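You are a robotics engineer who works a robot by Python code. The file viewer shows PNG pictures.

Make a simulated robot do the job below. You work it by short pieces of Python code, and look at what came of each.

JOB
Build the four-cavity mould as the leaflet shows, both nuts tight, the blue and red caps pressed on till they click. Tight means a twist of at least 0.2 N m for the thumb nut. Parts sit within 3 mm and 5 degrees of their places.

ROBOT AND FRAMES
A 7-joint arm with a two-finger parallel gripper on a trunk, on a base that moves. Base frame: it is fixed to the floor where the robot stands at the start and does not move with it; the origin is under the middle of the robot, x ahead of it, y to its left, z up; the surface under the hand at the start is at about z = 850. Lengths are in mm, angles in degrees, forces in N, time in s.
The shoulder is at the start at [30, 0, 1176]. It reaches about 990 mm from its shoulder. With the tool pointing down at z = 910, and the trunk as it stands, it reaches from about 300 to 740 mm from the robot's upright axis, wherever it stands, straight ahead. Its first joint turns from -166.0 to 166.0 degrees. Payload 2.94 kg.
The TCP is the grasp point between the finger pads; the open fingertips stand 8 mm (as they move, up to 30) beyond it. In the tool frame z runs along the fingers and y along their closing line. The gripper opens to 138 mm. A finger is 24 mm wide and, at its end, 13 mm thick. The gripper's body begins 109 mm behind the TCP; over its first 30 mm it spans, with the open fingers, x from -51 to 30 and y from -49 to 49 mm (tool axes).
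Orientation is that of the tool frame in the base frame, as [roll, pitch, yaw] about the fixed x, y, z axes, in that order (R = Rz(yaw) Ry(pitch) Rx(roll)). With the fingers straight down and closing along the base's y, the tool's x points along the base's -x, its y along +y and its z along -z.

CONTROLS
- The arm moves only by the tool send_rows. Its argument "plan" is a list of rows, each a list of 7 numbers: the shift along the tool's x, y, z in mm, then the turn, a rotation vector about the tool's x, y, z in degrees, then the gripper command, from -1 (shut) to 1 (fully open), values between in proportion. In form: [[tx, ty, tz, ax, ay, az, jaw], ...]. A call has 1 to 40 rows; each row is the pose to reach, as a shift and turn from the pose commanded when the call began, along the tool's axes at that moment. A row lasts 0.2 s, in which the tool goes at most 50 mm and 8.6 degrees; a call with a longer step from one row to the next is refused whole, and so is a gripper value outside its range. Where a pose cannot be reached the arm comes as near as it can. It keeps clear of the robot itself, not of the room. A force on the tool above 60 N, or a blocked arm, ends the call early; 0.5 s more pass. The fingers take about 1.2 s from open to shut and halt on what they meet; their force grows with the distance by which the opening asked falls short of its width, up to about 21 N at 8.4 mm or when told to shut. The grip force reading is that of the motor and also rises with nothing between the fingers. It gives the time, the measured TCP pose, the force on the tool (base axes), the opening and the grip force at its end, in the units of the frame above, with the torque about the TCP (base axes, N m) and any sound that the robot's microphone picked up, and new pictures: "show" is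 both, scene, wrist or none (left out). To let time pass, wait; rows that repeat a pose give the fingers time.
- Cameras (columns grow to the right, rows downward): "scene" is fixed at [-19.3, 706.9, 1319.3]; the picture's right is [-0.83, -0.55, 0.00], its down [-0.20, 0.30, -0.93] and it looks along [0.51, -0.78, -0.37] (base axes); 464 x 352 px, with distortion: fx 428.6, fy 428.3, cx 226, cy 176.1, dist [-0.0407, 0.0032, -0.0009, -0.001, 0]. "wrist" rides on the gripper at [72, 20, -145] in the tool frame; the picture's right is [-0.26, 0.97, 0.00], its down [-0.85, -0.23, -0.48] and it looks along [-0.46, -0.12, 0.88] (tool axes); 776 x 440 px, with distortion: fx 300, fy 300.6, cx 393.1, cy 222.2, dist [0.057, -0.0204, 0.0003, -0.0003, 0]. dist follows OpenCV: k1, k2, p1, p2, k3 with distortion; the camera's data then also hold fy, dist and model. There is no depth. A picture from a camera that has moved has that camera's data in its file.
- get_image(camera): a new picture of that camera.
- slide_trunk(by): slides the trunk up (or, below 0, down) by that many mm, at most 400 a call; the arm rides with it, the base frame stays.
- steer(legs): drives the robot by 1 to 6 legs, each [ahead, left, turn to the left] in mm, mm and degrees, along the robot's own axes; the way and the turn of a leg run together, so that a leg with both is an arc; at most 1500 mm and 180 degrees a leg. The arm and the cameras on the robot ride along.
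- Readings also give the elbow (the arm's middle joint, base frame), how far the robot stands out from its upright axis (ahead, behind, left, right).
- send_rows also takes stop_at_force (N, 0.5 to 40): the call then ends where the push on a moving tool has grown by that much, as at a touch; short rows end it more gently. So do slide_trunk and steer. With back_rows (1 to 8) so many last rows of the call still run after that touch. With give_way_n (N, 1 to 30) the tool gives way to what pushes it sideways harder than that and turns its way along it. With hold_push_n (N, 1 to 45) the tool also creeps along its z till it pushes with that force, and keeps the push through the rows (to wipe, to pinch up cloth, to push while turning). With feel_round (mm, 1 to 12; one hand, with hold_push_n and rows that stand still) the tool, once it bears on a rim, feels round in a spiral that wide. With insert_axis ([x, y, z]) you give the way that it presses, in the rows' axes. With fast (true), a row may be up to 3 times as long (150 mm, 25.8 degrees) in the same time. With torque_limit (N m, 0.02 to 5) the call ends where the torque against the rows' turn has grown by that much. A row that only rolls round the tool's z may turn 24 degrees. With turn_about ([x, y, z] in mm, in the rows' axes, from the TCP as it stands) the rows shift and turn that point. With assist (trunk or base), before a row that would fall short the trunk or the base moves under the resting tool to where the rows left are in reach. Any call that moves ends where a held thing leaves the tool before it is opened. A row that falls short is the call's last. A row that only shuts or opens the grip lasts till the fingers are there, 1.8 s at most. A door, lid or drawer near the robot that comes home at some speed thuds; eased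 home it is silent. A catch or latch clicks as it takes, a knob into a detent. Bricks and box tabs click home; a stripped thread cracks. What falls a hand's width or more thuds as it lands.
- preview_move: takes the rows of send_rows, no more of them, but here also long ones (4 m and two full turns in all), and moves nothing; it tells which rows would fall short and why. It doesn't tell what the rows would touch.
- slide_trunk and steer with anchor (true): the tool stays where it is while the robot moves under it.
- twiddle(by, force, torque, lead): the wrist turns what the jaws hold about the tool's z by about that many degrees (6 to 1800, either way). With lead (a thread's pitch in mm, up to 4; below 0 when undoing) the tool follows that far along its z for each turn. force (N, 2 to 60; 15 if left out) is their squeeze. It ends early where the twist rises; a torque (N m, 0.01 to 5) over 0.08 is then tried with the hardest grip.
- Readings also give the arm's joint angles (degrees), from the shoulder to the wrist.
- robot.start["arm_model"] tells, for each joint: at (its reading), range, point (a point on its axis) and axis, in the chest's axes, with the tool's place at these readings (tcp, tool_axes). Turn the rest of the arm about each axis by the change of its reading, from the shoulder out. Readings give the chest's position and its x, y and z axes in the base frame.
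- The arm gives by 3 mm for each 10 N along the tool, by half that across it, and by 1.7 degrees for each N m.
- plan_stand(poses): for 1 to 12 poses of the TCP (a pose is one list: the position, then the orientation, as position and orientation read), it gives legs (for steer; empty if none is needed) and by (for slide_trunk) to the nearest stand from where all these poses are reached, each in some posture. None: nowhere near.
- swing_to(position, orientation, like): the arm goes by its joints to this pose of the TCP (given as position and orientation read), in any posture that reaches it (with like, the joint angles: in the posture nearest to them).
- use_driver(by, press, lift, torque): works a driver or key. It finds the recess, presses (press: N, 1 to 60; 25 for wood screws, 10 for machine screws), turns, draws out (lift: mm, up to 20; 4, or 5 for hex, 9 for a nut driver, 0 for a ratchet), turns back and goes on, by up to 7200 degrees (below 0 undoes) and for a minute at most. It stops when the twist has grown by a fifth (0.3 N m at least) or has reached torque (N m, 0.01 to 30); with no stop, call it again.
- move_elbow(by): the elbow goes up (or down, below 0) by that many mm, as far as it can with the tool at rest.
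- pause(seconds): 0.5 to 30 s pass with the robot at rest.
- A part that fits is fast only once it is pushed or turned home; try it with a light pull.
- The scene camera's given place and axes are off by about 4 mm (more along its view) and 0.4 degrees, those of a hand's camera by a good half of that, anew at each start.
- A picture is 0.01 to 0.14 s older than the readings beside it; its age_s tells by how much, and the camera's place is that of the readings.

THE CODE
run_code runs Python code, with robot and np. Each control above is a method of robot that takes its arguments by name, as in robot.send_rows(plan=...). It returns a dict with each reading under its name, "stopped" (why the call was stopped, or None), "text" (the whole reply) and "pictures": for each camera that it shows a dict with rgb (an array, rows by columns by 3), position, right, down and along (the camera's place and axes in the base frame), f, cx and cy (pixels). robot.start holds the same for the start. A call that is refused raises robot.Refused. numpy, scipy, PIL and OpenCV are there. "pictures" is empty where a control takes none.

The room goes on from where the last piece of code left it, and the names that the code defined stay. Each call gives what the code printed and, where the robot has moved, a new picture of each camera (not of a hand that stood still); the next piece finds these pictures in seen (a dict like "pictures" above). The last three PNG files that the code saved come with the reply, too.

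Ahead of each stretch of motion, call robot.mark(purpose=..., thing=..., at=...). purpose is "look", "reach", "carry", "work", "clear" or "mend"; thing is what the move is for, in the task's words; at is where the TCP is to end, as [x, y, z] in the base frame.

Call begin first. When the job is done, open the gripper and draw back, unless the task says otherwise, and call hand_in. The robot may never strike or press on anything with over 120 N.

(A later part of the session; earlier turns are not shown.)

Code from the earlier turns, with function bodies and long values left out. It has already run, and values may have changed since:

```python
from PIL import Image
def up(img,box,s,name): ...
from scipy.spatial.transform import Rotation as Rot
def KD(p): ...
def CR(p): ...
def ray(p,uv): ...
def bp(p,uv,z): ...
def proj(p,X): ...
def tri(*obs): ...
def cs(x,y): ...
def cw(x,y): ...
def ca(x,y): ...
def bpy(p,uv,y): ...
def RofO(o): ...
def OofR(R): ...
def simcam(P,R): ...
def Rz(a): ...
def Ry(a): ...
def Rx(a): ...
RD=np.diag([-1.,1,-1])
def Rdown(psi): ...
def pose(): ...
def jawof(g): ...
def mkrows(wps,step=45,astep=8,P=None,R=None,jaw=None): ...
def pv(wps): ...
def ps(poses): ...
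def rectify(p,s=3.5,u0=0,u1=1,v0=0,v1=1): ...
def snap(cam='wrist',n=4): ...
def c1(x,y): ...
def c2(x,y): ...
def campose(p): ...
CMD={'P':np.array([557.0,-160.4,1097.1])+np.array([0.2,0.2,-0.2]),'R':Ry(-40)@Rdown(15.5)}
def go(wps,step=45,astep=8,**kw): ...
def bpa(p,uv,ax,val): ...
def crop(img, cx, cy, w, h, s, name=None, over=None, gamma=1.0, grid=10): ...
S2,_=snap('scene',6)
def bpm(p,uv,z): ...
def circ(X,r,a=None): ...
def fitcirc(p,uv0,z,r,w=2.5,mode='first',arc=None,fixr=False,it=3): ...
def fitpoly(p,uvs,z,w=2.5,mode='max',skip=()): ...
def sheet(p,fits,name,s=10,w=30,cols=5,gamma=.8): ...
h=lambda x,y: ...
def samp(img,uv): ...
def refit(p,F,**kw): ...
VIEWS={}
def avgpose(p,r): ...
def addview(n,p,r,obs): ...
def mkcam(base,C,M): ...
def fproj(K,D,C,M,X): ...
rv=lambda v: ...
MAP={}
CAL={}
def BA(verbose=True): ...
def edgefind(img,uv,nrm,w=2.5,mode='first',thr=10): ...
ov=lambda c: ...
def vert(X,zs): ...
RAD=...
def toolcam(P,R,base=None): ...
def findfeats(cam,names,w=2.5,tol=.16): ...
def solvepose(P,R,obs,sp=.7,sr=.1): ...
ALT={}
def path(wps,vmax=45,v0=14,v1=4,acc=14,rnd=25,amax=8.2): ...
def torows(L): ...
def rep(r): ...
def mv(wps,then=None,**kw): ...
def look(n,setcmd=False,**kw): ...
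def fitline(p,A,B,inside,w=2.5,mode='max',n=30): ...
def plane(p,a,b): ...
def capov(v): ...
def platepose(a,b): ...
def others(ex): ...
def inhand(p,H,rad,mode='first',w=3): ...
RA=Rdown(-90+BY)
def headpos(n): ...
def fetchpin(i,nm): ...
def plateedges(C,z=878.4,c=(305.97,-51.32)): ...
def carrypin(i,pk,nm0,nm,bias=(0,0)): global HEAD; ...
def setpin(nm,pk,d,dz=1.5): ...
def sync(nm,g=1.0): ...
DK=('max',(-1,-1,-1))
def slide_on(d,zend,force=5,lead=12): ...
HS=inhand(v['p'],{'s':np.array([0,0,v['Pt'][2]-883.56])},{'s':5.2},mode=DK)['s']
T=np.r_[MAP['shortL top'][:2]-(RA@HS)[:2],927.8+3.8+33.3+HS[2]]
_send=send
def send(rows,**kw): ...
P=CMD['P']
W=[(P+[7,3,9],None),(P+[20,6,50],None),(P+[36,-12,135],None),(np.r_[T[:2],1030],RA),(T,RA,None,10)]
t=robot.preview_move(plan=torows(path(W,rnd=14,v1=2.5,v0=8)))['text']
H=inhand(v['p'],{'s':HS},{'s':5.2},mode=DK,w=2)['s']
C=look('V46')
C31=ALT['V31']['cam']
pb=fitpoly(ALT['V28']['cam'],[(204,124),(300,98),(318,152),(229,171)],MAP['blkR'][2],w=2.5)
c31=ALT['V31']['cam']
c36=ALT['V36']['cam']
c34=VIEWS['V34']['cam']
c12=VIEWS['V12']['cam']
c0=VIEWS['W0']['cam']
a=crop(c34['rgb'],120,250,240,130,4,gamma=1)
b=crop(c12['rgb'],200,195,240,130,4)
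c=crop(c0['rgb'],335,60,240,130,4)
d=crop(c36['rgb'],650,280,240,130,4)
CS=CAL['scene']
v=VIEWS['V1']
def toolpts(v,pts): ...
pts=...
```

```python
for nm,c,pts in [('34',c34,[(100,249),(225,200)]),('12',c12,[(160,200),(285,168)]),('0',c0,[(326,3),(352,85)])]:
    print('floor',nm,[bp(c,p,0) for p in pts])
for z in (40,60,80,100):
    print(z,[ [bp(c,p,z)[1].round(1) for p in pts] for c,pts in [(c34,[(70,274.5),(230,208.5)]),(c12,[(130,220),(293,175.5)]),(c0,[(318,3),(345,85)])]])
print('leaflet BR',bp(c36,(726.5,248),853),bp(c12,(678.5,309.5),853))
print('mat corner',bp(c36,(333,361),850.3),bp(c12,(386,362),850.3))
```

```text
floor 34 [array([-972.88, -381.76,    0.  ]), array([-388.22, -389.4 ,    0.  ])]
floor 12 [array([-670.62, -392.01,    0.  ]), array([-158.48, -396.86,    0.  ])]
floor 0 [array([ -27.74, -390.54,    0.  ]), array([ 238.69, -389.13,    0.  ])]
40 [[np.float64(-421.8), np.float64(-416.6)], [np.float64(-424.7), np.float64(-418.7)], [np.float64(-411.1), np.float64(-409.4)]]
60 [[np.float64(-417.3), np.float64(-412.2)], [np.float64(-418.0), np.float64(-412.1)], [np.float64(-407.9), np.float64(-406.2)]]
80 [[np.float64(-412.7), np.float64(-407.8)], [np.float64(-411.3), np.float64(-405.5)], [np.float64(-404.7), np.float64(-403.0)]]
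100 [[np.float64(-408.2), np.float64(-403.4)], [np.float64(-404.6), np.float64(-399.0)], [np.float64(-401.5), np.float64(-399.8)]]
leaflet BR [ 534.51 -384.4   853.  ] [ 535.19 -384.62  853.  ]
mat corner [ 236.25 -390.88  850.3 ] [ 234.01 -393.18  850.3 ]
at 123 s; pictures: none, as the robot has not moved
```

```python
sync('V46',.9)
X=pb['X']; d=(X[1]-X[0])+(X[2]-X[3]); ywR=np.degrees(np.arctan2(-d[0],d[1])); print(ywR)
Rg=Rdown(ywR); G=np.r_[MAP['blkR'][:2],912.]
robot.mark(purpose='clear',thing='spring 2',at=[307,-5,1005])
send([[0,0,0,0,0,0,jawof(29)]]); P=CMD['P']
W=[(P+[0,0,45],None),(P+[8,-4,85],None),((405,-280,1015),Rg,jawof(67)),(G+[0,4,65],Rg),(G+[0,1,30],Rg,None,12)]
t=robot.preview_move(plan=torows(path(W,rnd=14,v1=3)))['text']; print(t); assert t.startswith('every')
robot.mark(purpose='reach',thing='right spacer block',at=list(map(float,G)))
r=mv(W,rnd=14,v1=3)
C=look('V47',show='a.png'); ALT['V47']=v=VIEWS.pop('V47')
print(v['Rt'].T@(MAP['blkR']-v['Pt']),r['elbow'],r['stands out'])
```

```text
-2.5014861057673454
t: 124.0 | position: [308.6, -3.8, 931.1] | orientation: [-179.8, 0.3, 90.1] | wrist_force: [0.5, 0.1, 0.0] | mean force: [-0.05, 0.3, -0.03] | torque: [-0.01, -0.02, -0.01] | finger_gap: 28.6 | gripper_force: 0.0 | joint angles: [-43.5, 20.3, -47.4, 144.5, 35.2, 25.8, 55.4] | joints allow a turn about the tool's z of: [150.0, -330.0]
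  meas-cmd [ 1.62  0.88 -0.76] [-0.3   0.2   0.01]
every row is in reach
t: 128.2 | position: [415.9, -336.9, 942.2] | orientation: [-179.6, -0.3, 177.5] | wrist_force: [0.9, -1.2, -0.6] | torque: [-0.02, -0.03, 0.0] | finger_gap: 66.4 | gripper_force: 0.2 | joint angles: [16.6, 41.9, -33.1, 98.9, 28.7, 47.9, -60.1] | joints allow a turn about the tool's z of: [260.0, -180.0]
  meas-cmd [0.16 0.   0.2 ] [-0.39  0.32  0.  ]
V47 feats ['blkR', 'nut1'] | corr [-0.29  0.37  0.3   0.05 -0.01 -0.02] rms 0.13
   real [ 416.61 -337.02  942.27] [-179.64   -0.26  177.51] real-cmd [ 0.87 -0.12  0.27] [-0.35  0.28  0.01]
[ 0.65 -0.67 39.58] [276.3, -92.0, 1428.6] [469.0, 283.0, 283.0, 392.0]
at 128 s; pictures: scene, wrist, a.png
```

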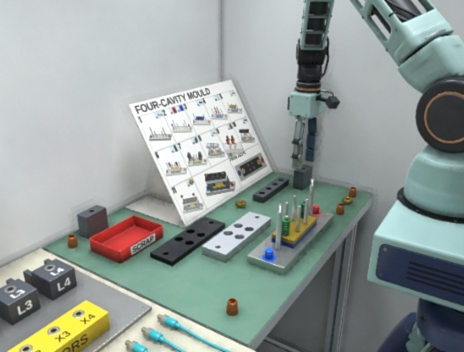

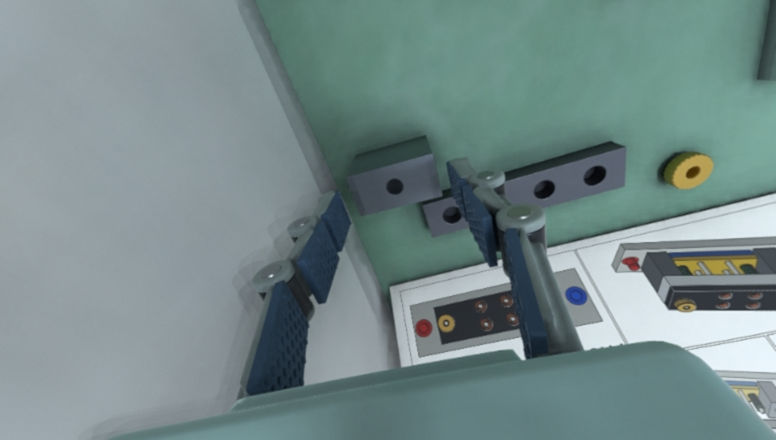

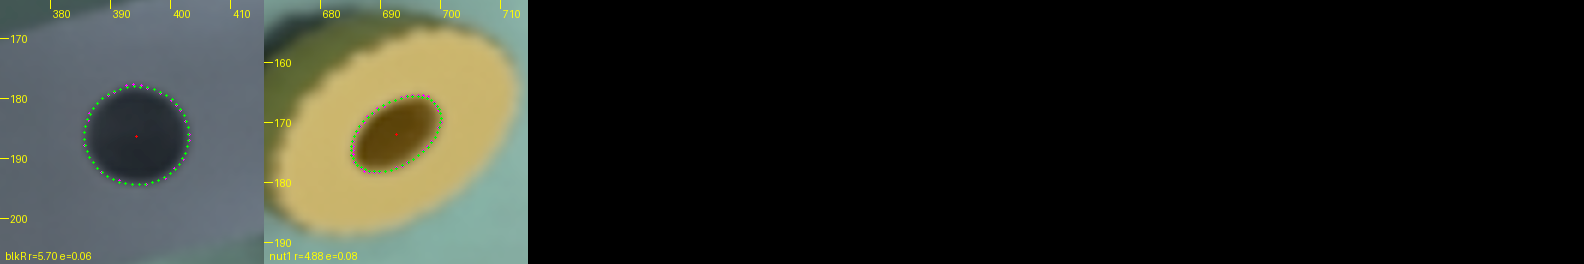

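```python
def syncR(nm,g=.8):
    v=VIEWS.get(nm) or ALT[nm]; e=Rot.from_matrix(v['Rt']@CMD['R'].T).as_rotvec(degrees=True); CMD['R']=rv(g*e)@CMD['R']
sync('V47',.8); syncR('V47',.85)
r=mv([(G,Rg)],vmax=10,v0=8,v1=3,then=[-1]); assert 54<r['finger_gap']<61
RAD.pop('blkR')
C=look('V48',show='a.png'); v=VIEWS.pop('V48',None) or ALT['V48']; ALT['V48']=v
HK=inhand(v['p'],{'h':np.array([0,0,v['Pt'][2]-902.7])},{'h':5.7})['h']
crop(C['rgb'],395,200,160,120,7,'c.png',gamma=.8)
```

```text
t: 130.4 | position: [415.9, -338.5, 912.8] | orientation: [-179.9, 0.1, 177.5] | wrist_force: [0.4, -0.8, -0.9] | torque: [0.03, -0.01, 0.01] | finger_gap: 58.2 | gripper_force: 20.7 | joint angles: [17.8, 44.9, -31.8, 99.3, 31.9, 44.9, -62.7] | joints allow a turn about the tool's z of: [260.0, -180.0]
  meas-cmd [ 0.16 -0.6   0.8 ] [-0.1 -0.1  0. ]
V48 feats ['nut1'] | corr [-0.41  0.4   0.09  0.01  0.01  0.04] rms 0.09
   real [ 415.53 -338.22  913.4 ] [-179.95    0.17  177.5 ] real-cmd [-0.22 -0.32  1.4 ] [-0.06 -0.17  0.  ]
   h [-0.42  0.21 10.7 ] d [-0.42  0.21  0.  ] r 5.68 e 0.11
at 130 s; pictures: scene, wrist, a.png, c.png
```

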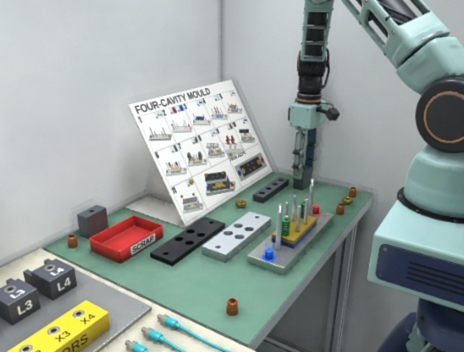

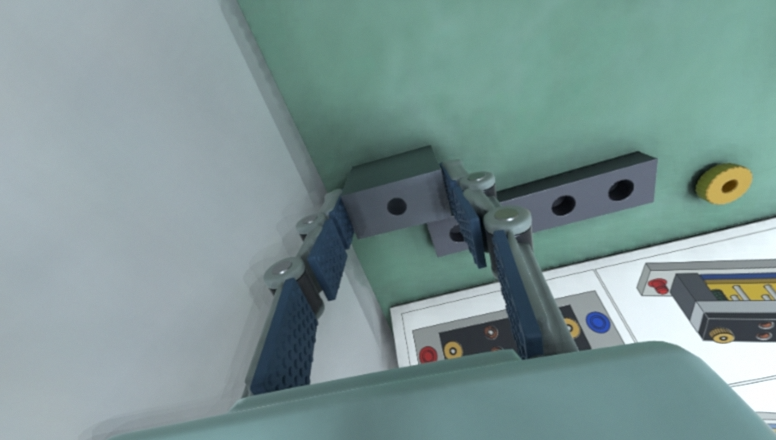

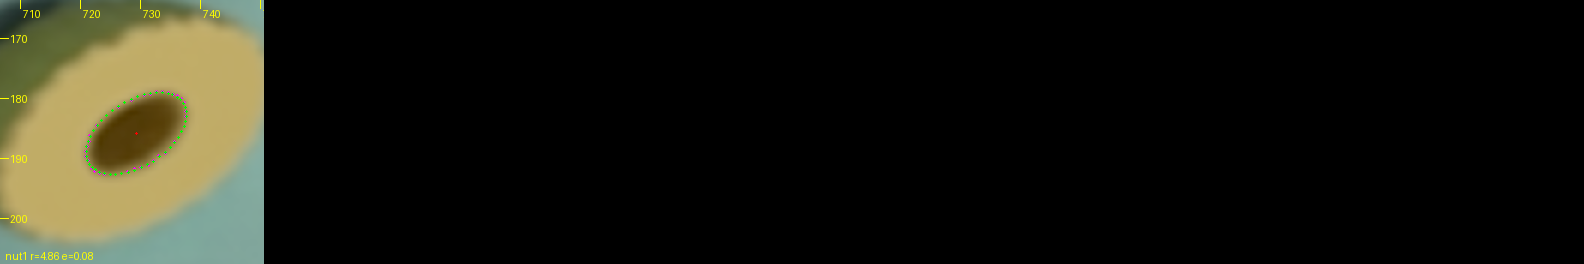

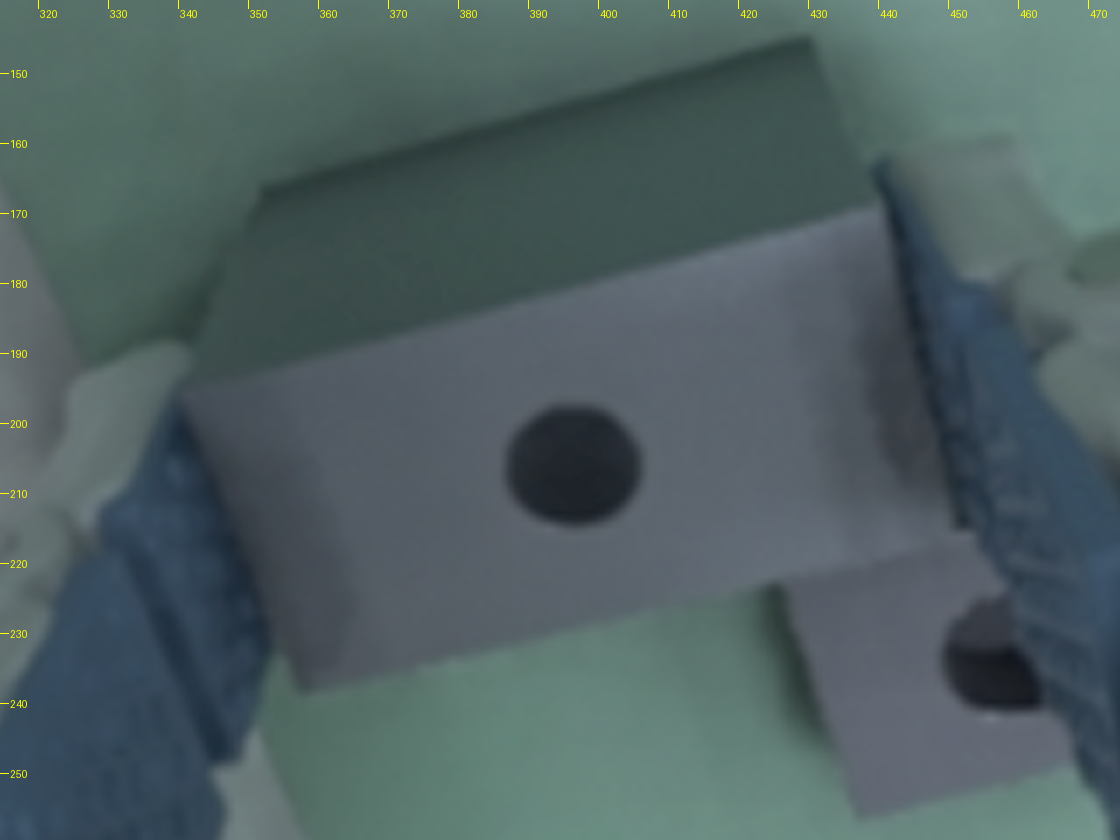

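```python
Pg48=v['p']
T=np.r_[MAP['longR top'][:2]-(RA@HK)[:2],967+3.5+52.5+HK[2]]
robot.mark(purpose='carry',thing='right spacer block',at=[float(T[0]),float(T[1]),931.])
P=CMD['P']
W=[(P+[0,4,25],None,None,16),(P+[-10,45,95],Rdown(-6)),(np.r_[T[:2]+[12,-22],1056],Rdown(-82)),(np.r_[T[:2],1052],RA),(T,RA,None,8)]
r=mv(W,rnd=12,v1=2.5)
C=look('V49',show='a.png'); ALT['V49']=v=VIEWS.pop('V49')
H=inhand(v['p'],{'h':HK},{'h':5.7},w=2)['h']
print('bottom-post',v['Pt']+v['Rt']@(H+[0,0,52.5])-MAP['longR top'])
def boxov(C,v,H,Rb=np.eye(3)):
    c=np.array([(15,29,0),(15,-29,0),(-15,-29,0),(-15,29,0)]); pts=[]
    for z in (0,52.5):
        for i in range(4): pts+=[H+Rb@(c[i]+(c[(i+1)%4]-c[i])*t+[0,0,z]) for t in np.linspace(0,1,12)]
    return (proj(C,v['Pt']+np.array(pts)@v['Rt'].T),(255,255,0))
crop(C['rgb'],395,170,160,160,6.5,'c.png',gamma=.8,over=[boxov(C,v,H),(proj(C,circ(MAP['longR top'],3)),(255,0,0))])
```

```text
t: 134.8 | position: [306.4, -128.4, 1036.1] | orientation: [-179.8, 0.0, 90.2] | wrist_force: [-0.3, 0.3, -2.3] | torque: [-0.03, 0.01, 0.02] | finger_gap: 58.2 | gripper_force: 20.8 | joint angles: [-52.1, 4.3, -78.7, 135.6, 5.9, 43.8, 59.0] | joints allow a turn about the tool's z of: [180.0, -230.0]
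  meas-cmd [-0.03  1.51  2.4 ] [-0.    0.2   0.11]
V49 feats ['gR', 'shortR top', 'nut1'] | corr [-0.04 -0.45 -0.42  0.02  0.07  0.05] rms 0.45
   real [ 306.19 -129.58 1035.15] [-179.73    0.04   90.22] real-cmd [-0.24  0.33  1.44] [-0.04  0.27  0.13]
   h [-0.39  0.16 10.7 ] d [ 0.02 -0.06  0.  ] r 5.68 e 0.10
bottom-post [-0.59  0.3   4.87]
at 135 s; pictures: scene, wrist, a.png, c.png
```

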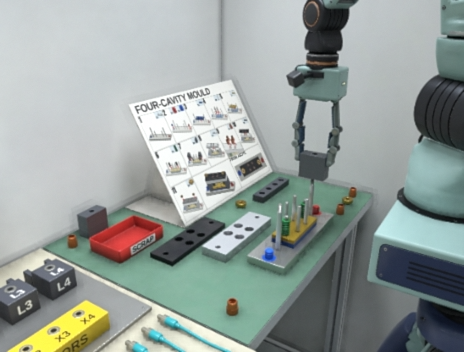

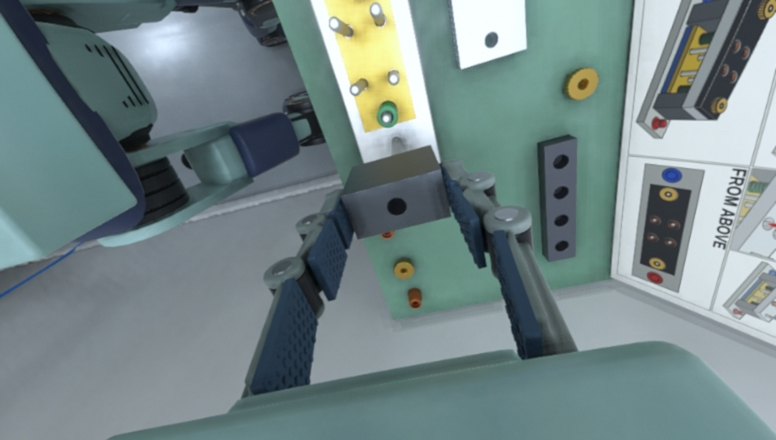

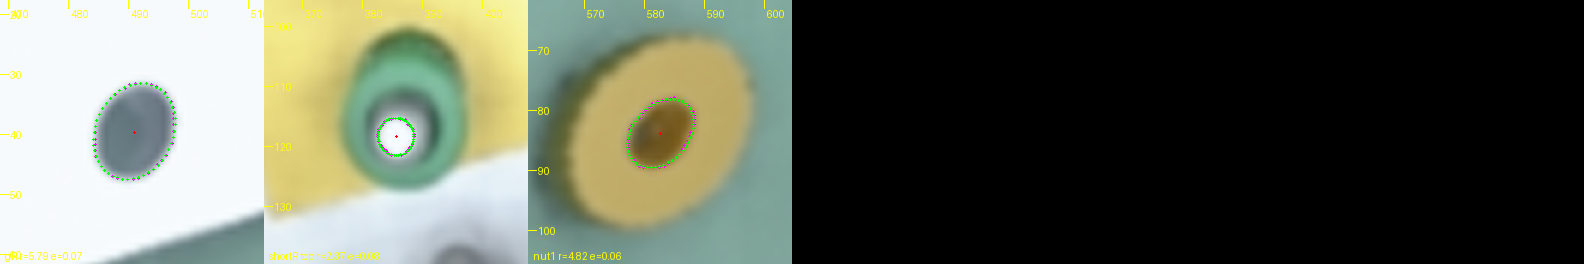

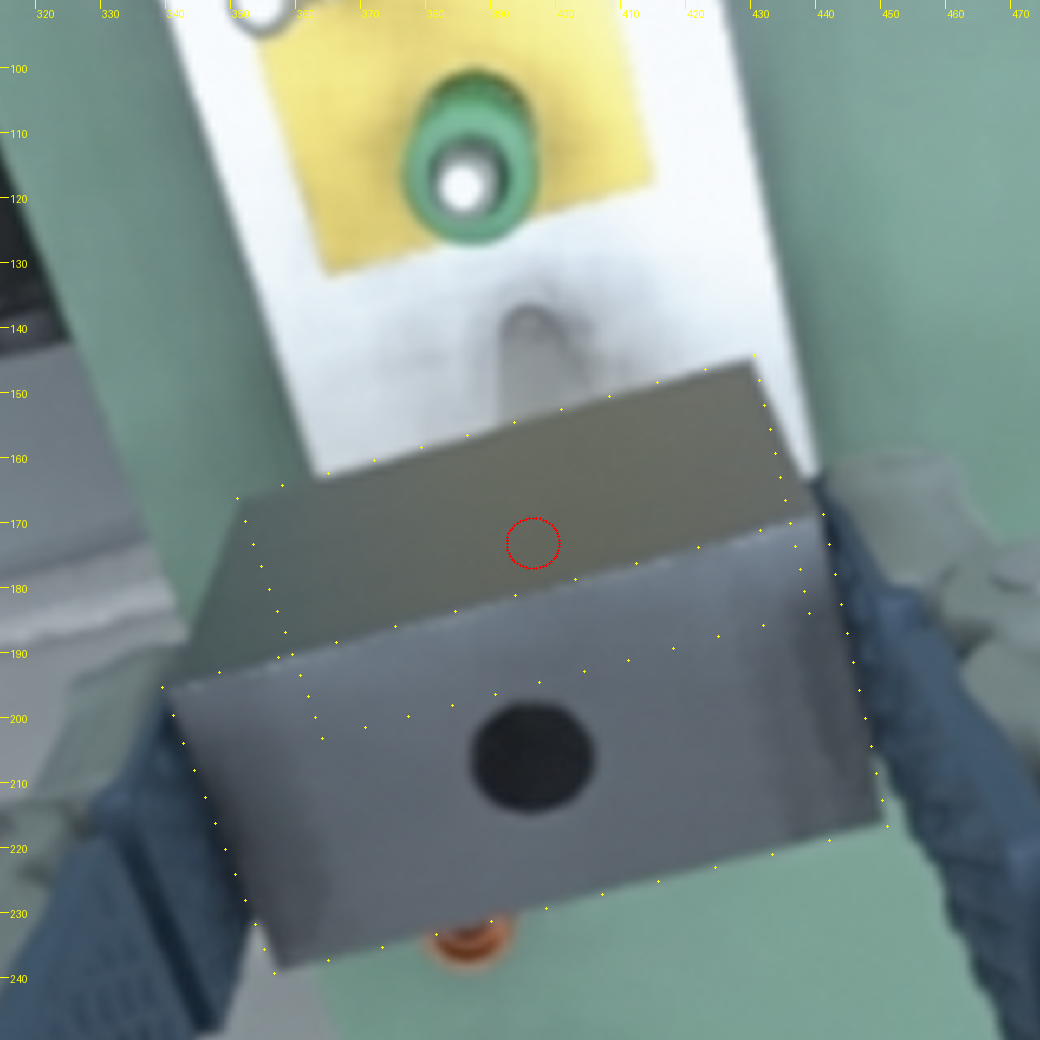

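```python
r=slide_on((.5,-.3),929.6,force=8,lead=26)
C=look('V50'); ALT['V50']=v=VIEWS.pop('V50'); print('block bottom',v['Pt']+v['Rt']@(H+[0,0,52.5]))
```

```text
t: 140.7 | position: [308.1, -129.6, 931.3] | orientation: [-179.9, 0.0, 90.2] | wrist_force: [0.5, 0.4, 0.8] | torque: [-0.01, -0.06, 0.01] | finger_gap: 58.2 | gripper_force: 21.0 | joint angles: [-19.5, 24.3, -48.6, 140.0, 39.1, 29.1, 28.0] | joints allow a turn about the tool's z of: [170.0, -300.0] | stopped in row 27: the force on the tool changed by as much as was asked; the commanded pose now lies on the row's line, as far along as the tool got
  meas-cmd [ 1.17  0.61 -0.01] [-0.    0.1   0.11]
V50 feats ['gR', 'shortR top', 'nut1'] | corr [-0.68 -0.35 -0.23  0.04  0.06  0.05] rms 0.25
   real [ 307.05 -130.2   931.43] [-179.86    0.01   90.24] real-cmd [0.13 0.02 0.13] [-0.01  0.14  0.14]
block bottom [ 307.06 -130.6   868.23]
at 141 s; pictures: scene, wrist
```

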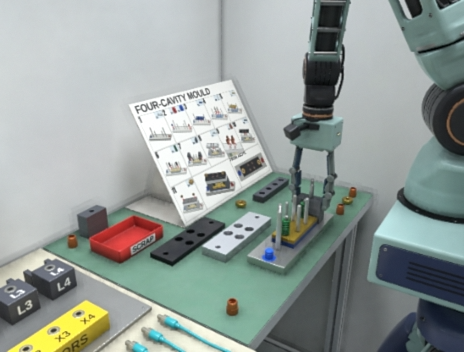

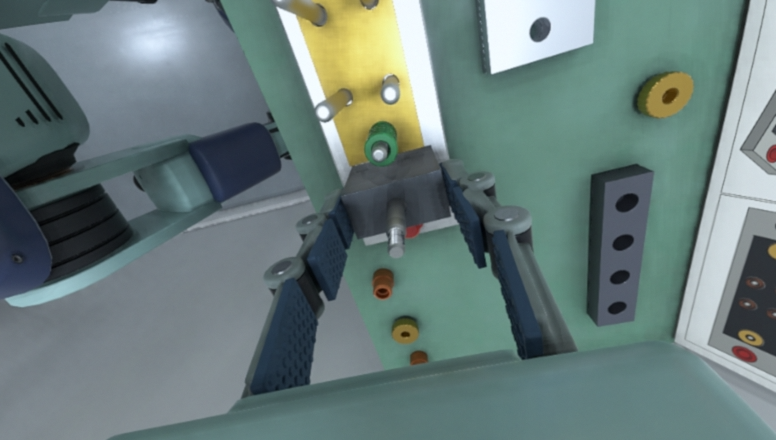

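```python
sync('V50',.8); syncR('V50',.6)
X=np.array([[675.52,191.84],[705.25,193.65],[708.91,136.08],[678.93,134.54]]); d=X[0]-X[3]+X[1]-X[2]; ywL=np.degrees(np.arctan2(-d[0],d[1])); print(ywL)
Rg=Rz(ywL)@Ry(-15)@RD; G=np.r_[MAP['blkL'][:2],890]-Rg[:,2]*20; print(G)
robot.mark(purpose='clear',thing='right spacer block',at=[310,-128,1005])
send([[0,0,0,0,0,0,jawof(67)]]); P=CMD['P']
W=[(P+[0,0,45],None),(P+[8,6,88],None),((520,140,1020),Rz(-10)@Ry(-12)@RD),(G-Rg[:,2]*80,Rg),(G-Rg[:,2]*34,Rg,None,14)]
t=robot.preview_move(plan=torows(path(W,rnd=16,v1=3)))['text']; print(t); assert t.startswith('every')
robot.mark(purpose='reach',thing='left spacer block',at=list(map(float,G)))
r=mv(W,rnd=16,v1=3)
C=look('V51',show='a.png'); ALT['V51']=v=VIEWS.pop('V51')
print(v['Rt'].T@(MAP['blkL']-v['Pt']),r['elbow'],r['stands out'])
```

```text
3.521988506413576
[686.48 163.97 909.32]
t: 141.3 | position: [306.3, -128.5, 930.9] | orientation: [-179.9, 0.0, 90.2] | wrist_force: [0.1, 1.0, 0.3] | mean force: [0.05, 0.02, -0.02] | torque: [-0.03, 0.01, 0.0] | finger_gap: 66.8 | gripper_force: 0.1 | joint angles: [-19.6, 24.2, -48.6, 140.2, 39.1, 29.0, 28.0] | joints allow a turn about the tool's z of: [170.0, -300.0]
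  meas-cmd [-0.73  1.7  -0.51] [0.01 0.02 0.02]
every row is in reach
t: 146.0 | position: [680.2, 163.4, 941.2] | orientation: [-179.6, 15.0, -176.5] | wrist_force: [-0.4, 0.0, -0.4] | torque: [0.01, -0.02, 0.0] | finger_gap: 66.8 | gripper_force: 0.0 | joint angles: [-29.8, 52.5, -24.0, 75.9, 23.4, 41.4, -2.5] | joints allow a turn about the tool's z of: [190.0, -220.0]
  meas-cmd [ 2.5  -0.03 -0.96] [-0.39 -0.02 -0.13]
V51 feats ['blkL'] | corr [ 0.13  0.32  0.07  0.   -0.    0.  ] rms 0.07
   real [679.9  163.62 941.06] [-179.71   14.96 -176.45] real-cmd [ 2.21  0.18 -1.1 ] [-0.28  0.02 -0.04]
[-1.46  0.15 40.08] [299.3, 139.1, 1366.6] [702.0, 283.0, 283.0, 283.0]
at 146 s; pictures: scene, wrist, a.png
```

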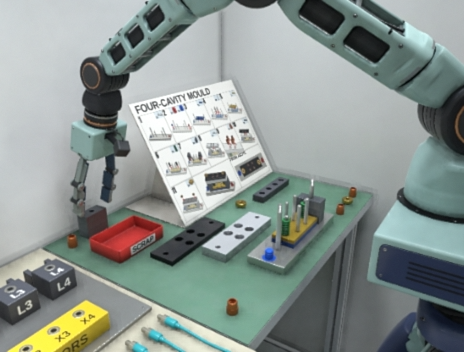

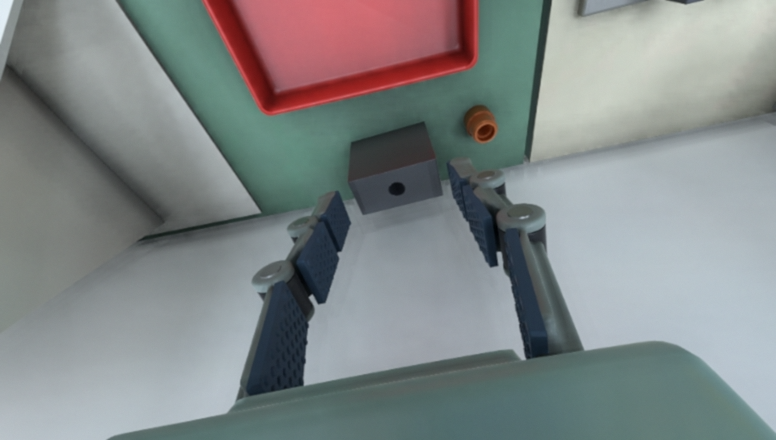

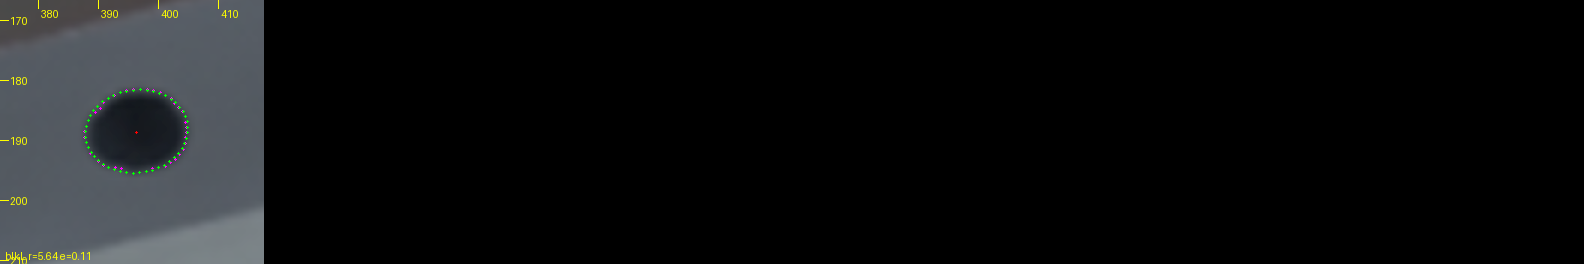

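```python
f=fitcirc(C,(484,132),MAP['bushD'][2],6,mode=DK,w=3); print('bushD',f['X'],f['r'],f['res'],MAP['bushD'])
sync('V51',.6); syncR('V51',.4)
r=mv([(G,Rg)],vmax=11,v0=8,v1=3,then=[-1]); assert 54<r['finger_gap']<61
C=look('V52',names=['blkL']); v=VIEWS.pop('V52',None) or ALT['V52']; ALT['V52']=v; RAD.pop('blkL')
f=fitcirc(C,proj(C,MAP['blkL']),MAP['blkL'][2],5.7); HK=v['Rt'].T@(f['X']-v['Pt']); RB=v['Rt'].T@Rdown(ywL); print(HK,f['r'],Rot.from_matrix(RB).as_rotvec(degrees=True))
crop(C['rgb'],395,190,160,130,7,'c.png',gamma=.8,over=[boxov(C,v,HK,RB)])
```

```text
bushD [681.81 230.42 873.84] 6.061884418349367 0.06349143144379232 [681.66 230.51 873.84]
t: 148.4 | position: [687.1, 163.3, 910.4] | orientation: [179.9, 14.8, -176.5] | wrist_force: [-0.7, -0.3, 0.1] | torque: [-0.05, 0.01, 0.03] | finger_gap: 57.9 | gripper_force: 20.8 | joint angles: [-28.2, 56.3, -22.5, 73.7, 24.2, 39.6, -2.9] | joints allow a turn about the tool's z of: [190.0, -210.0]
  meas-cmd [ 0.62 -0.67  1.08] [0.08 0.21 0.  ]
V52 feats ['blkL'] | corr [ 0.24  1.04  0.12  0.   -0.    0.  ] rms 0.18
   real [687.17 163.83 909.86] [ 179.89   14.81 -176.56] real-cmd [ 0.69 -0.14  0.54] [ 0.09  0.2  -0.06]
[-2.51  0.15  8.06] 5.681913577369495 [ 0.09 14.81 -0.07]
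at 148 s; pictures: scene, wrist, c.png
```

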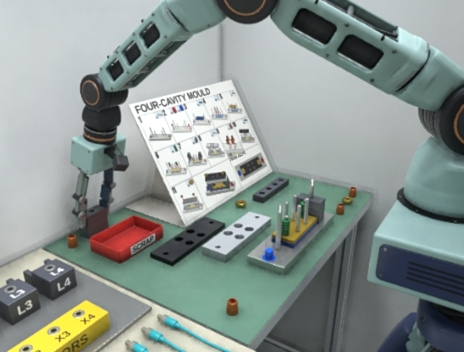

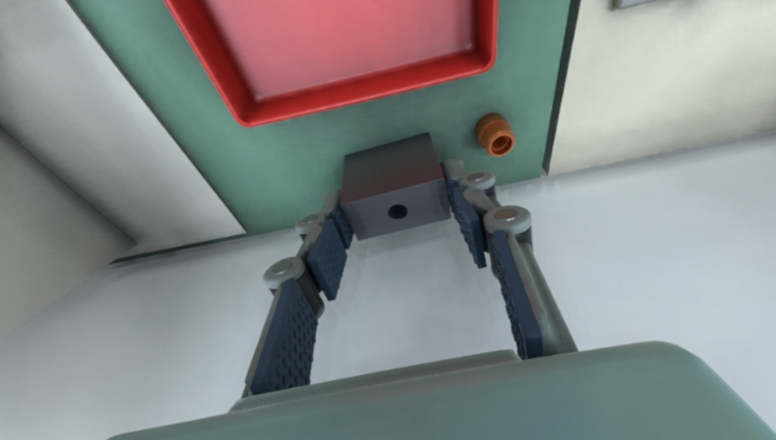

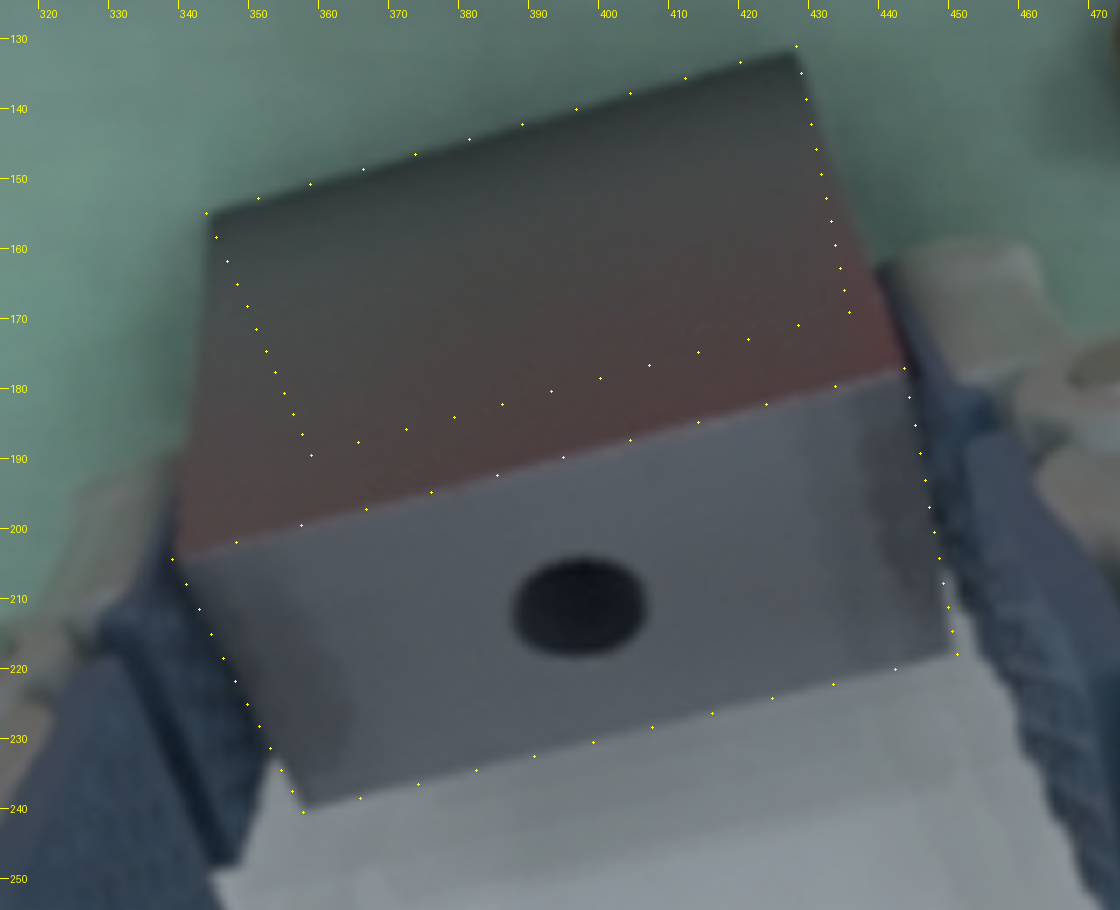

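```python
sync('V52',.5)
Rp=RA@RB.T; T=np.r_[MAP['longL top'][:2],967+4+52.5]-Rp@HK
robot.mark(purpose='carry',thing='left spacer block',at=[float(T[0]),float(T[1]),927.])
P=CMD['P']
W=[(P+[-3,0,30],None,None,18),(P+[-35,0,95],None),(T+[25,12,24],Rz(4)@Rp),(T+[0,0,20],Rp),(T,Rp,None,8)]
t=robot.preview_move(plan=torows(path(W,rnd=12,v1=2.5)))['text']; print(t); assert t.startswith('every')
r=mv(W,rnd=12,v1=2.5)
C=look('V53',show='a.png'); ALT['V53']=v=VIEWS.pop('V53')
X=v['Pt']+v['Rt']@HK; f=fitcirc(C,proj(C,X),X[2],5.7); print(v['Rt'].T@(f['X']-v['Pt'])-HK)
print('bottom-post',v['Pt']+v['Rt']@(HK+RB@[0,0,52.5])-MAP['longL top'])
crop(C['rgb'],395,170,160,160,6.5,'c.png',gamma=.8,over=[boxov(C,v,HK,RB),(proj(C,circ(np.r_[MAP['longL top'][:2],868],5)),(255,0,0))])
```

```text
every row is in reach
t: 153.4 | position: [304.3, 32.3, 1028.9] | orientation: [179.9, 14.6, 89.7] | wrist_force: [-0.2, -1.1, -3.0] | torque: [0.01, -0.01, 0.02] | finger_gap: 57.9 | gripper_force: 20.7 | joint angles: [-60.5, 0.9, -40.4, 139.0, -18.2, 46.8, 123.5] | joints allow a turn about the tool's z of: [50.0, -290.0]
  meas-cmd [-2.04  0.11 -1.75] [ 0.21  0.   -0.31]
V53 feats ['gR', 'g1', 'g2', 'g3', 'g4', 'nut1'] | corr [-0.18 -0.3   0.42 -0.04 -0.    0.01] rms 0.23
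   real [ 302.87   31.92 1029.37] [179.9   14.66  89.73] real-cmd [-3.47 -0.27 -1.28] [ 0.14  0.   -0.27]
[ 0.16  0.03 -0.04]
bottom-post [-3.49 -0.12  2.67]
at 153 s; pictures: scene, wrist, a.png, c.png
```

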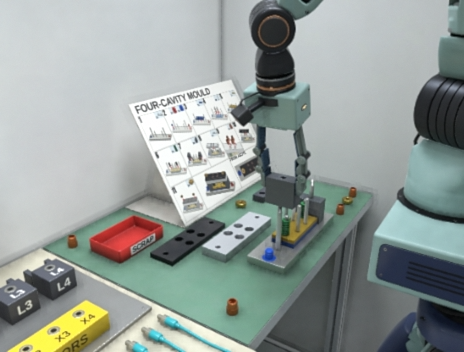

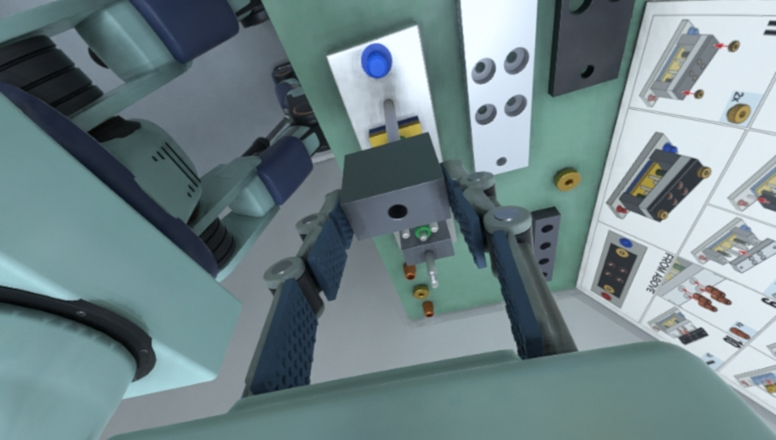

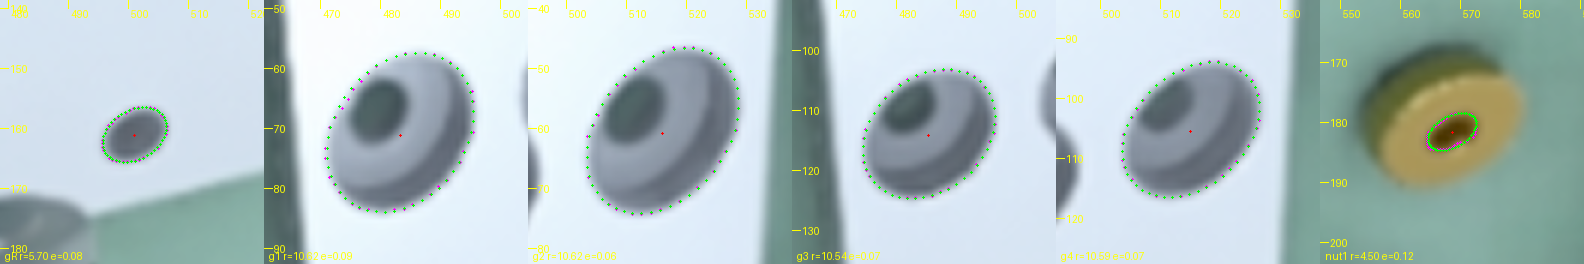

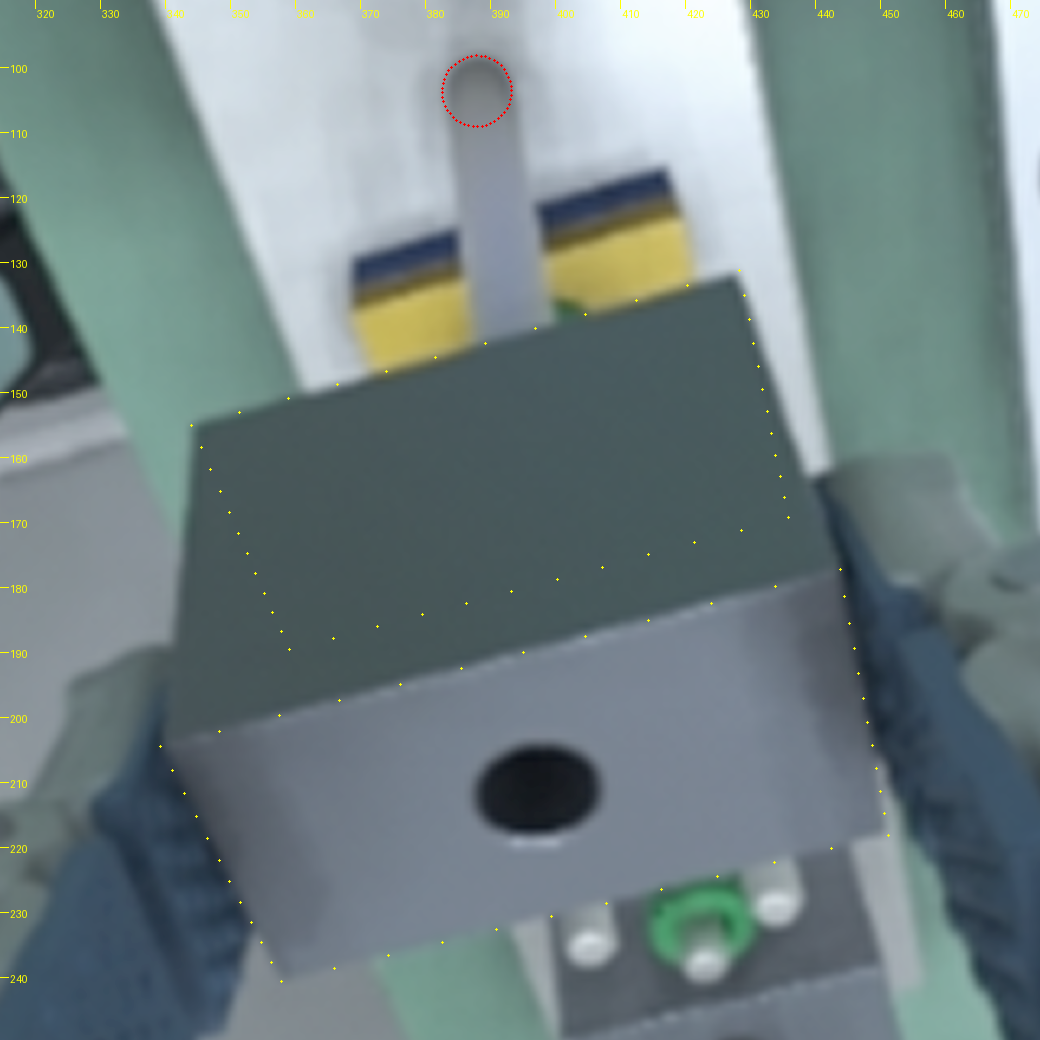

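```python
sync('V53',1); 
r=mv([(CMD['P']+[3.3,.1,-.3],Rz(.25)@Rp)],vmax=2.5,v0=2.5,v1=1.5)
C=look('V54'); ALT['V54']=v=VIEWS.pop('V54')
off=v['Pt']+v['Rt']@(HK+RB@[0,0,52.5])-MAP['longL top']; print('bottom-post',off)
```

```text
t: 154.1 | position: [306.8, 30.8, 1029.1] | orientation: [179.9, 14.6, 90.2] | wrist_force: [-0.1, -0.5, -1.9] | torque: [0.04, 0.02, -0.02] | finger_gap: 57.9 | gripper_force: 20.4 | joint angles: [-60.1, 1.5, -40.6, 138.5, -17.8, 46.5, 122.2] | joints allow a turn about the tool's z of: [50.0, -290.0]
  meas-cmd [ 0.63 -1.22  0.03] [ 0.21  0.01 -0.06]
V54 feats ['gR', 'g1', 'g2', 'g3', 'g4', 'nut1'] | corr [-0.19  0.3  -0.13  0.    0.01  0.06] rms 0.26
   real [ 306.66   31.21 1028.85] [179.9   14.64  90.22] real-cmd [ 0.48 -0.8  -0.21] [ 0.17  0.01 -0.04]
bottom-post [ 0.32 -0.8   2.16]
at 154 s; pictures: scene, wrist
```

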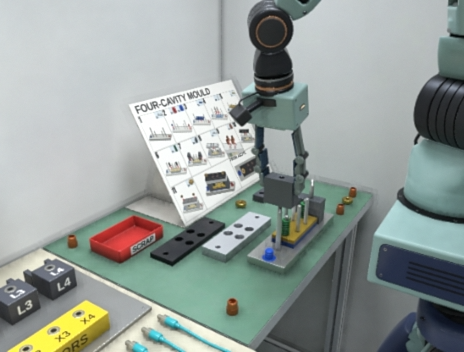

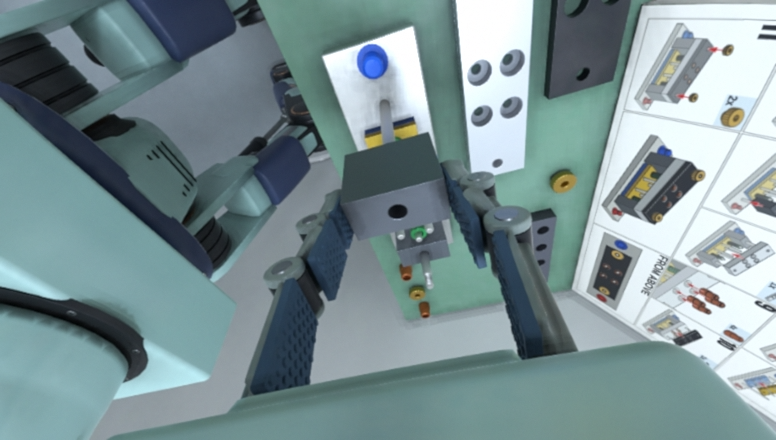

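```python
r=slide_on((-.2,.6),927.8,force=8,lead=24)
C=look('V55'); ALT['V55']=v=VIEWS.pop('V55'); print('block bottom',v['Pt']+v['Rt']@(HK+RB@[0,0,52.5]))
crop(C['rgb'],395,190,160,160,6.5,'c.png',gamma=.8,over=[boxov(C,v,HK,RB)])
```

```text
t: 160.1 | position: [307.0, 32.0, 927.2] | orientation: [179.9, 14.8, 90.1] | wrist_force: [-2.4, -1.6, -3.0] | torque: [-0.12, -0.03, 0.03] | finger_gap: 57.9 | gripper_force: 21.1 | joint angles: [-53.5, 22.1, -35.9, 142.1, -2.9, 24.5, 111.7] | joints allow a turn about the tool's z of: [130.0, -350.0] | stopped in row 27: the force on the tool changed by as much as was asked; the commanded pose now lies on the row's line, as far along as the tool got
  meas-cmd [ 1.03 -0.62  0.  ] [ 0.01  0.   -0.16]
V55 feats ['kR', 'gR', 'g1', 'g2', 'g3', 'g4', 'longL top'] | corr [-0.33 -0.24  0.4  -0.05 -0.03 -0.02] rms 0.49
   real [306.9   32.48 927.47] [179.87  14.84  90.07] real-cmd [ 0.93 -0.14  0.27] [-0.04 -0.03 -0.18]
block bottom [307.09  27.96 867.82]
at 160 s; pictures: scene, wrist, c.png
```

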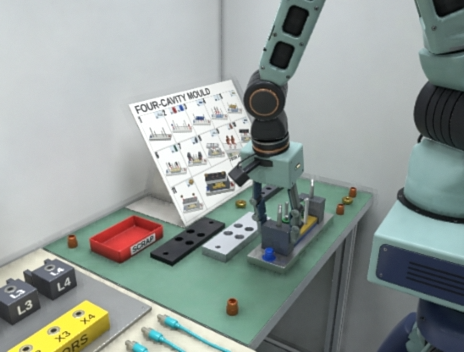

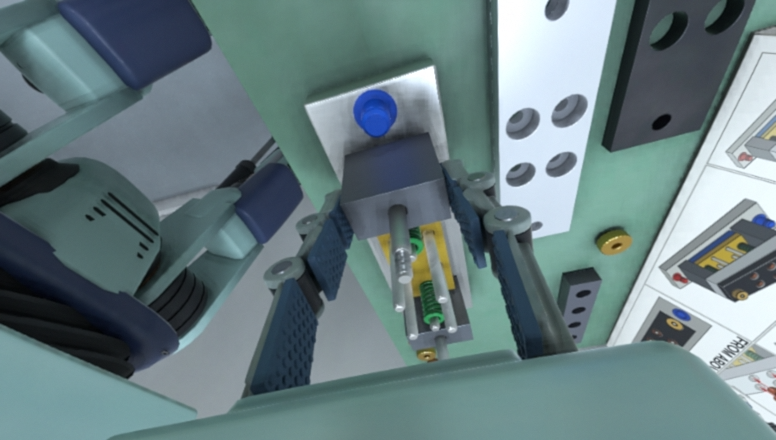

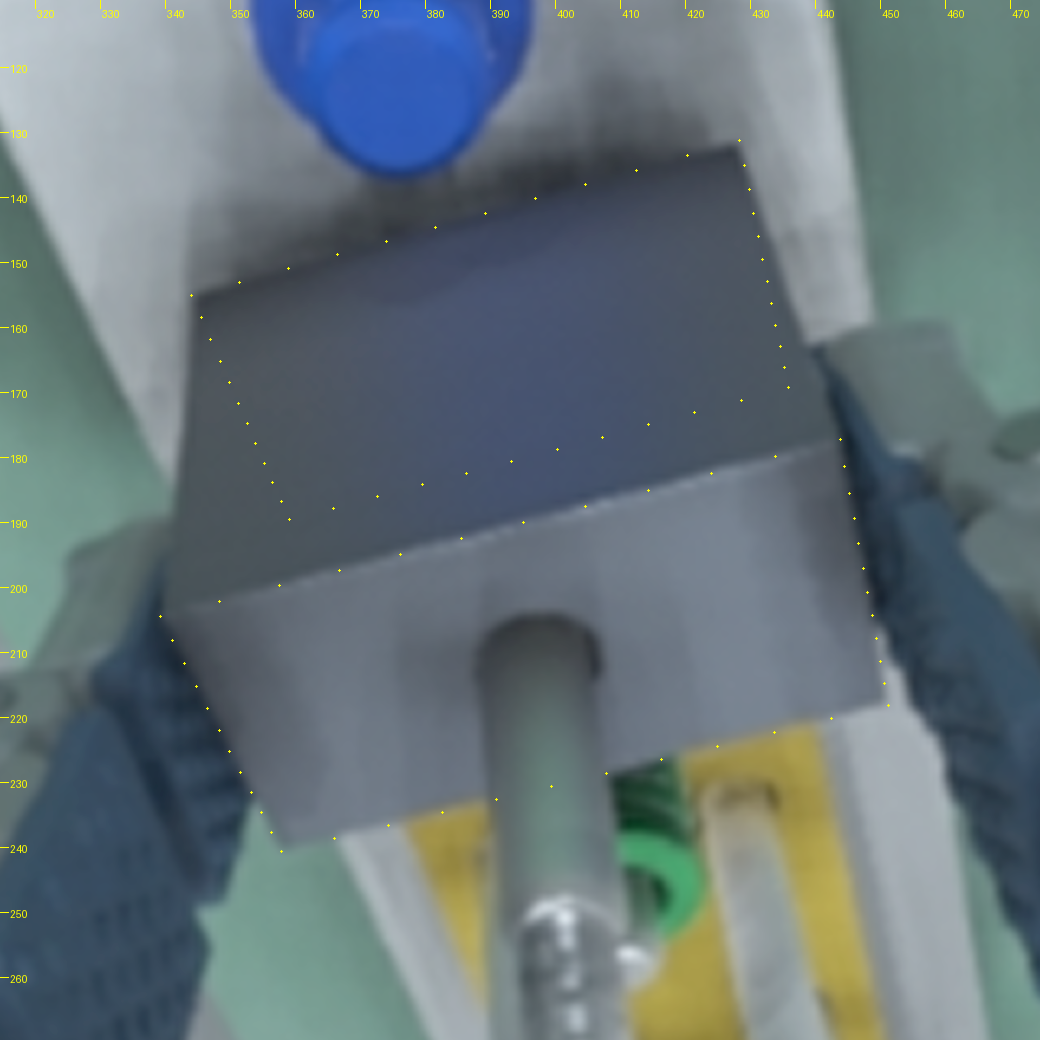

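```python
sync('V55',.8); syncR('V55',.6)
c,yw=platepose('gL','gR'); print(c,yw)
Rg=Rdown(-90+yw); G=np.r_[c[:2],883.5]
robot.mark(purpose='clear',thing='left spacer block',at=[312,35,1008])
send([[0,0,0,0,0,0,jawof(66)]]); P=CMD['P']
W=[(P+[0,3,45],None),(P+[6,4,88],None),(G+[-8,2,125],Rg),(G+[0,0,80],Rg),(G+[0,0,24],Rg,None,16)]
t=robot.preview_move(plan=torows(path(W,rnd=14,v1=3)))['text']; print(t); assert t.startswith('every')
robot.mark(purpose='reach',thing='grey plate',at=list(map(float,G)))
r=mv(W,rnd=14,v1=3)
C=look('V56',show='a.png'); v=VIEWS['V56']
print(v['Rt'].T@(c-v['Pt']))
```

```text
[408.77  10.74 869.75] -0.14314041255593166
t: 160.6 | position: [307.8, 33.6, 927.1] | orientation: [179.9, 14.8, 90.1] | wrist_force: [0.0, -0.3, -0.2] | mean force: [-0.93, -0.66, -0.58] | torque: [0.01, 0.03, -0.03] | finger_gap: 65.7 | gripper_force: 0.0 | joint angles: [-53.5, 22.2, -35.8, 141.9, -2.8, 24.6, 111.7] | joints allow a turn about the tool's z of: [130.0, -350.0]
  meas-cmd [ 1.09  1.09 -0.31] [ 0.03  0.02 -0.05]
every row is in reach
t: 163.2 | position: [411.0, 12.2, 907.4] | orientation: [-179.8, -0.2, 90.1] | wrist_force: [-0.5, 0.7, -0.7] | torque: [0.01, -0.02, 0.01] | finger_gap: 65.7 | gripper_force: 0.1 | joint angles: [-26.0, 30.8, -27.8, 126.4, 29.7, 29.3, 65.2] | joints allow a turn about the tool's z of: [140.0, -320.0]
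  meas-cmd [ 2.23  1.46 -0.1 ] [0.2  0.2  0.24]
V56 feats ['kR', 'k3', 'k4', 'gL', 'gR', 'g1', 'g2', 'g3', 'g4', 'longL top'] | corr [ 0.11  0.17  0.19 -0.03 -0.17 -0.05] rms 0.55
   real [409.79  11.58 907.73] [-179.97   -0.19   89.94] real-cmd [1.02 0.85 0.23] [0.19 0.03 0.09]
[-0.97 -1.   37.98]
at 163 s; pictures: scene, wrist, a.png
```

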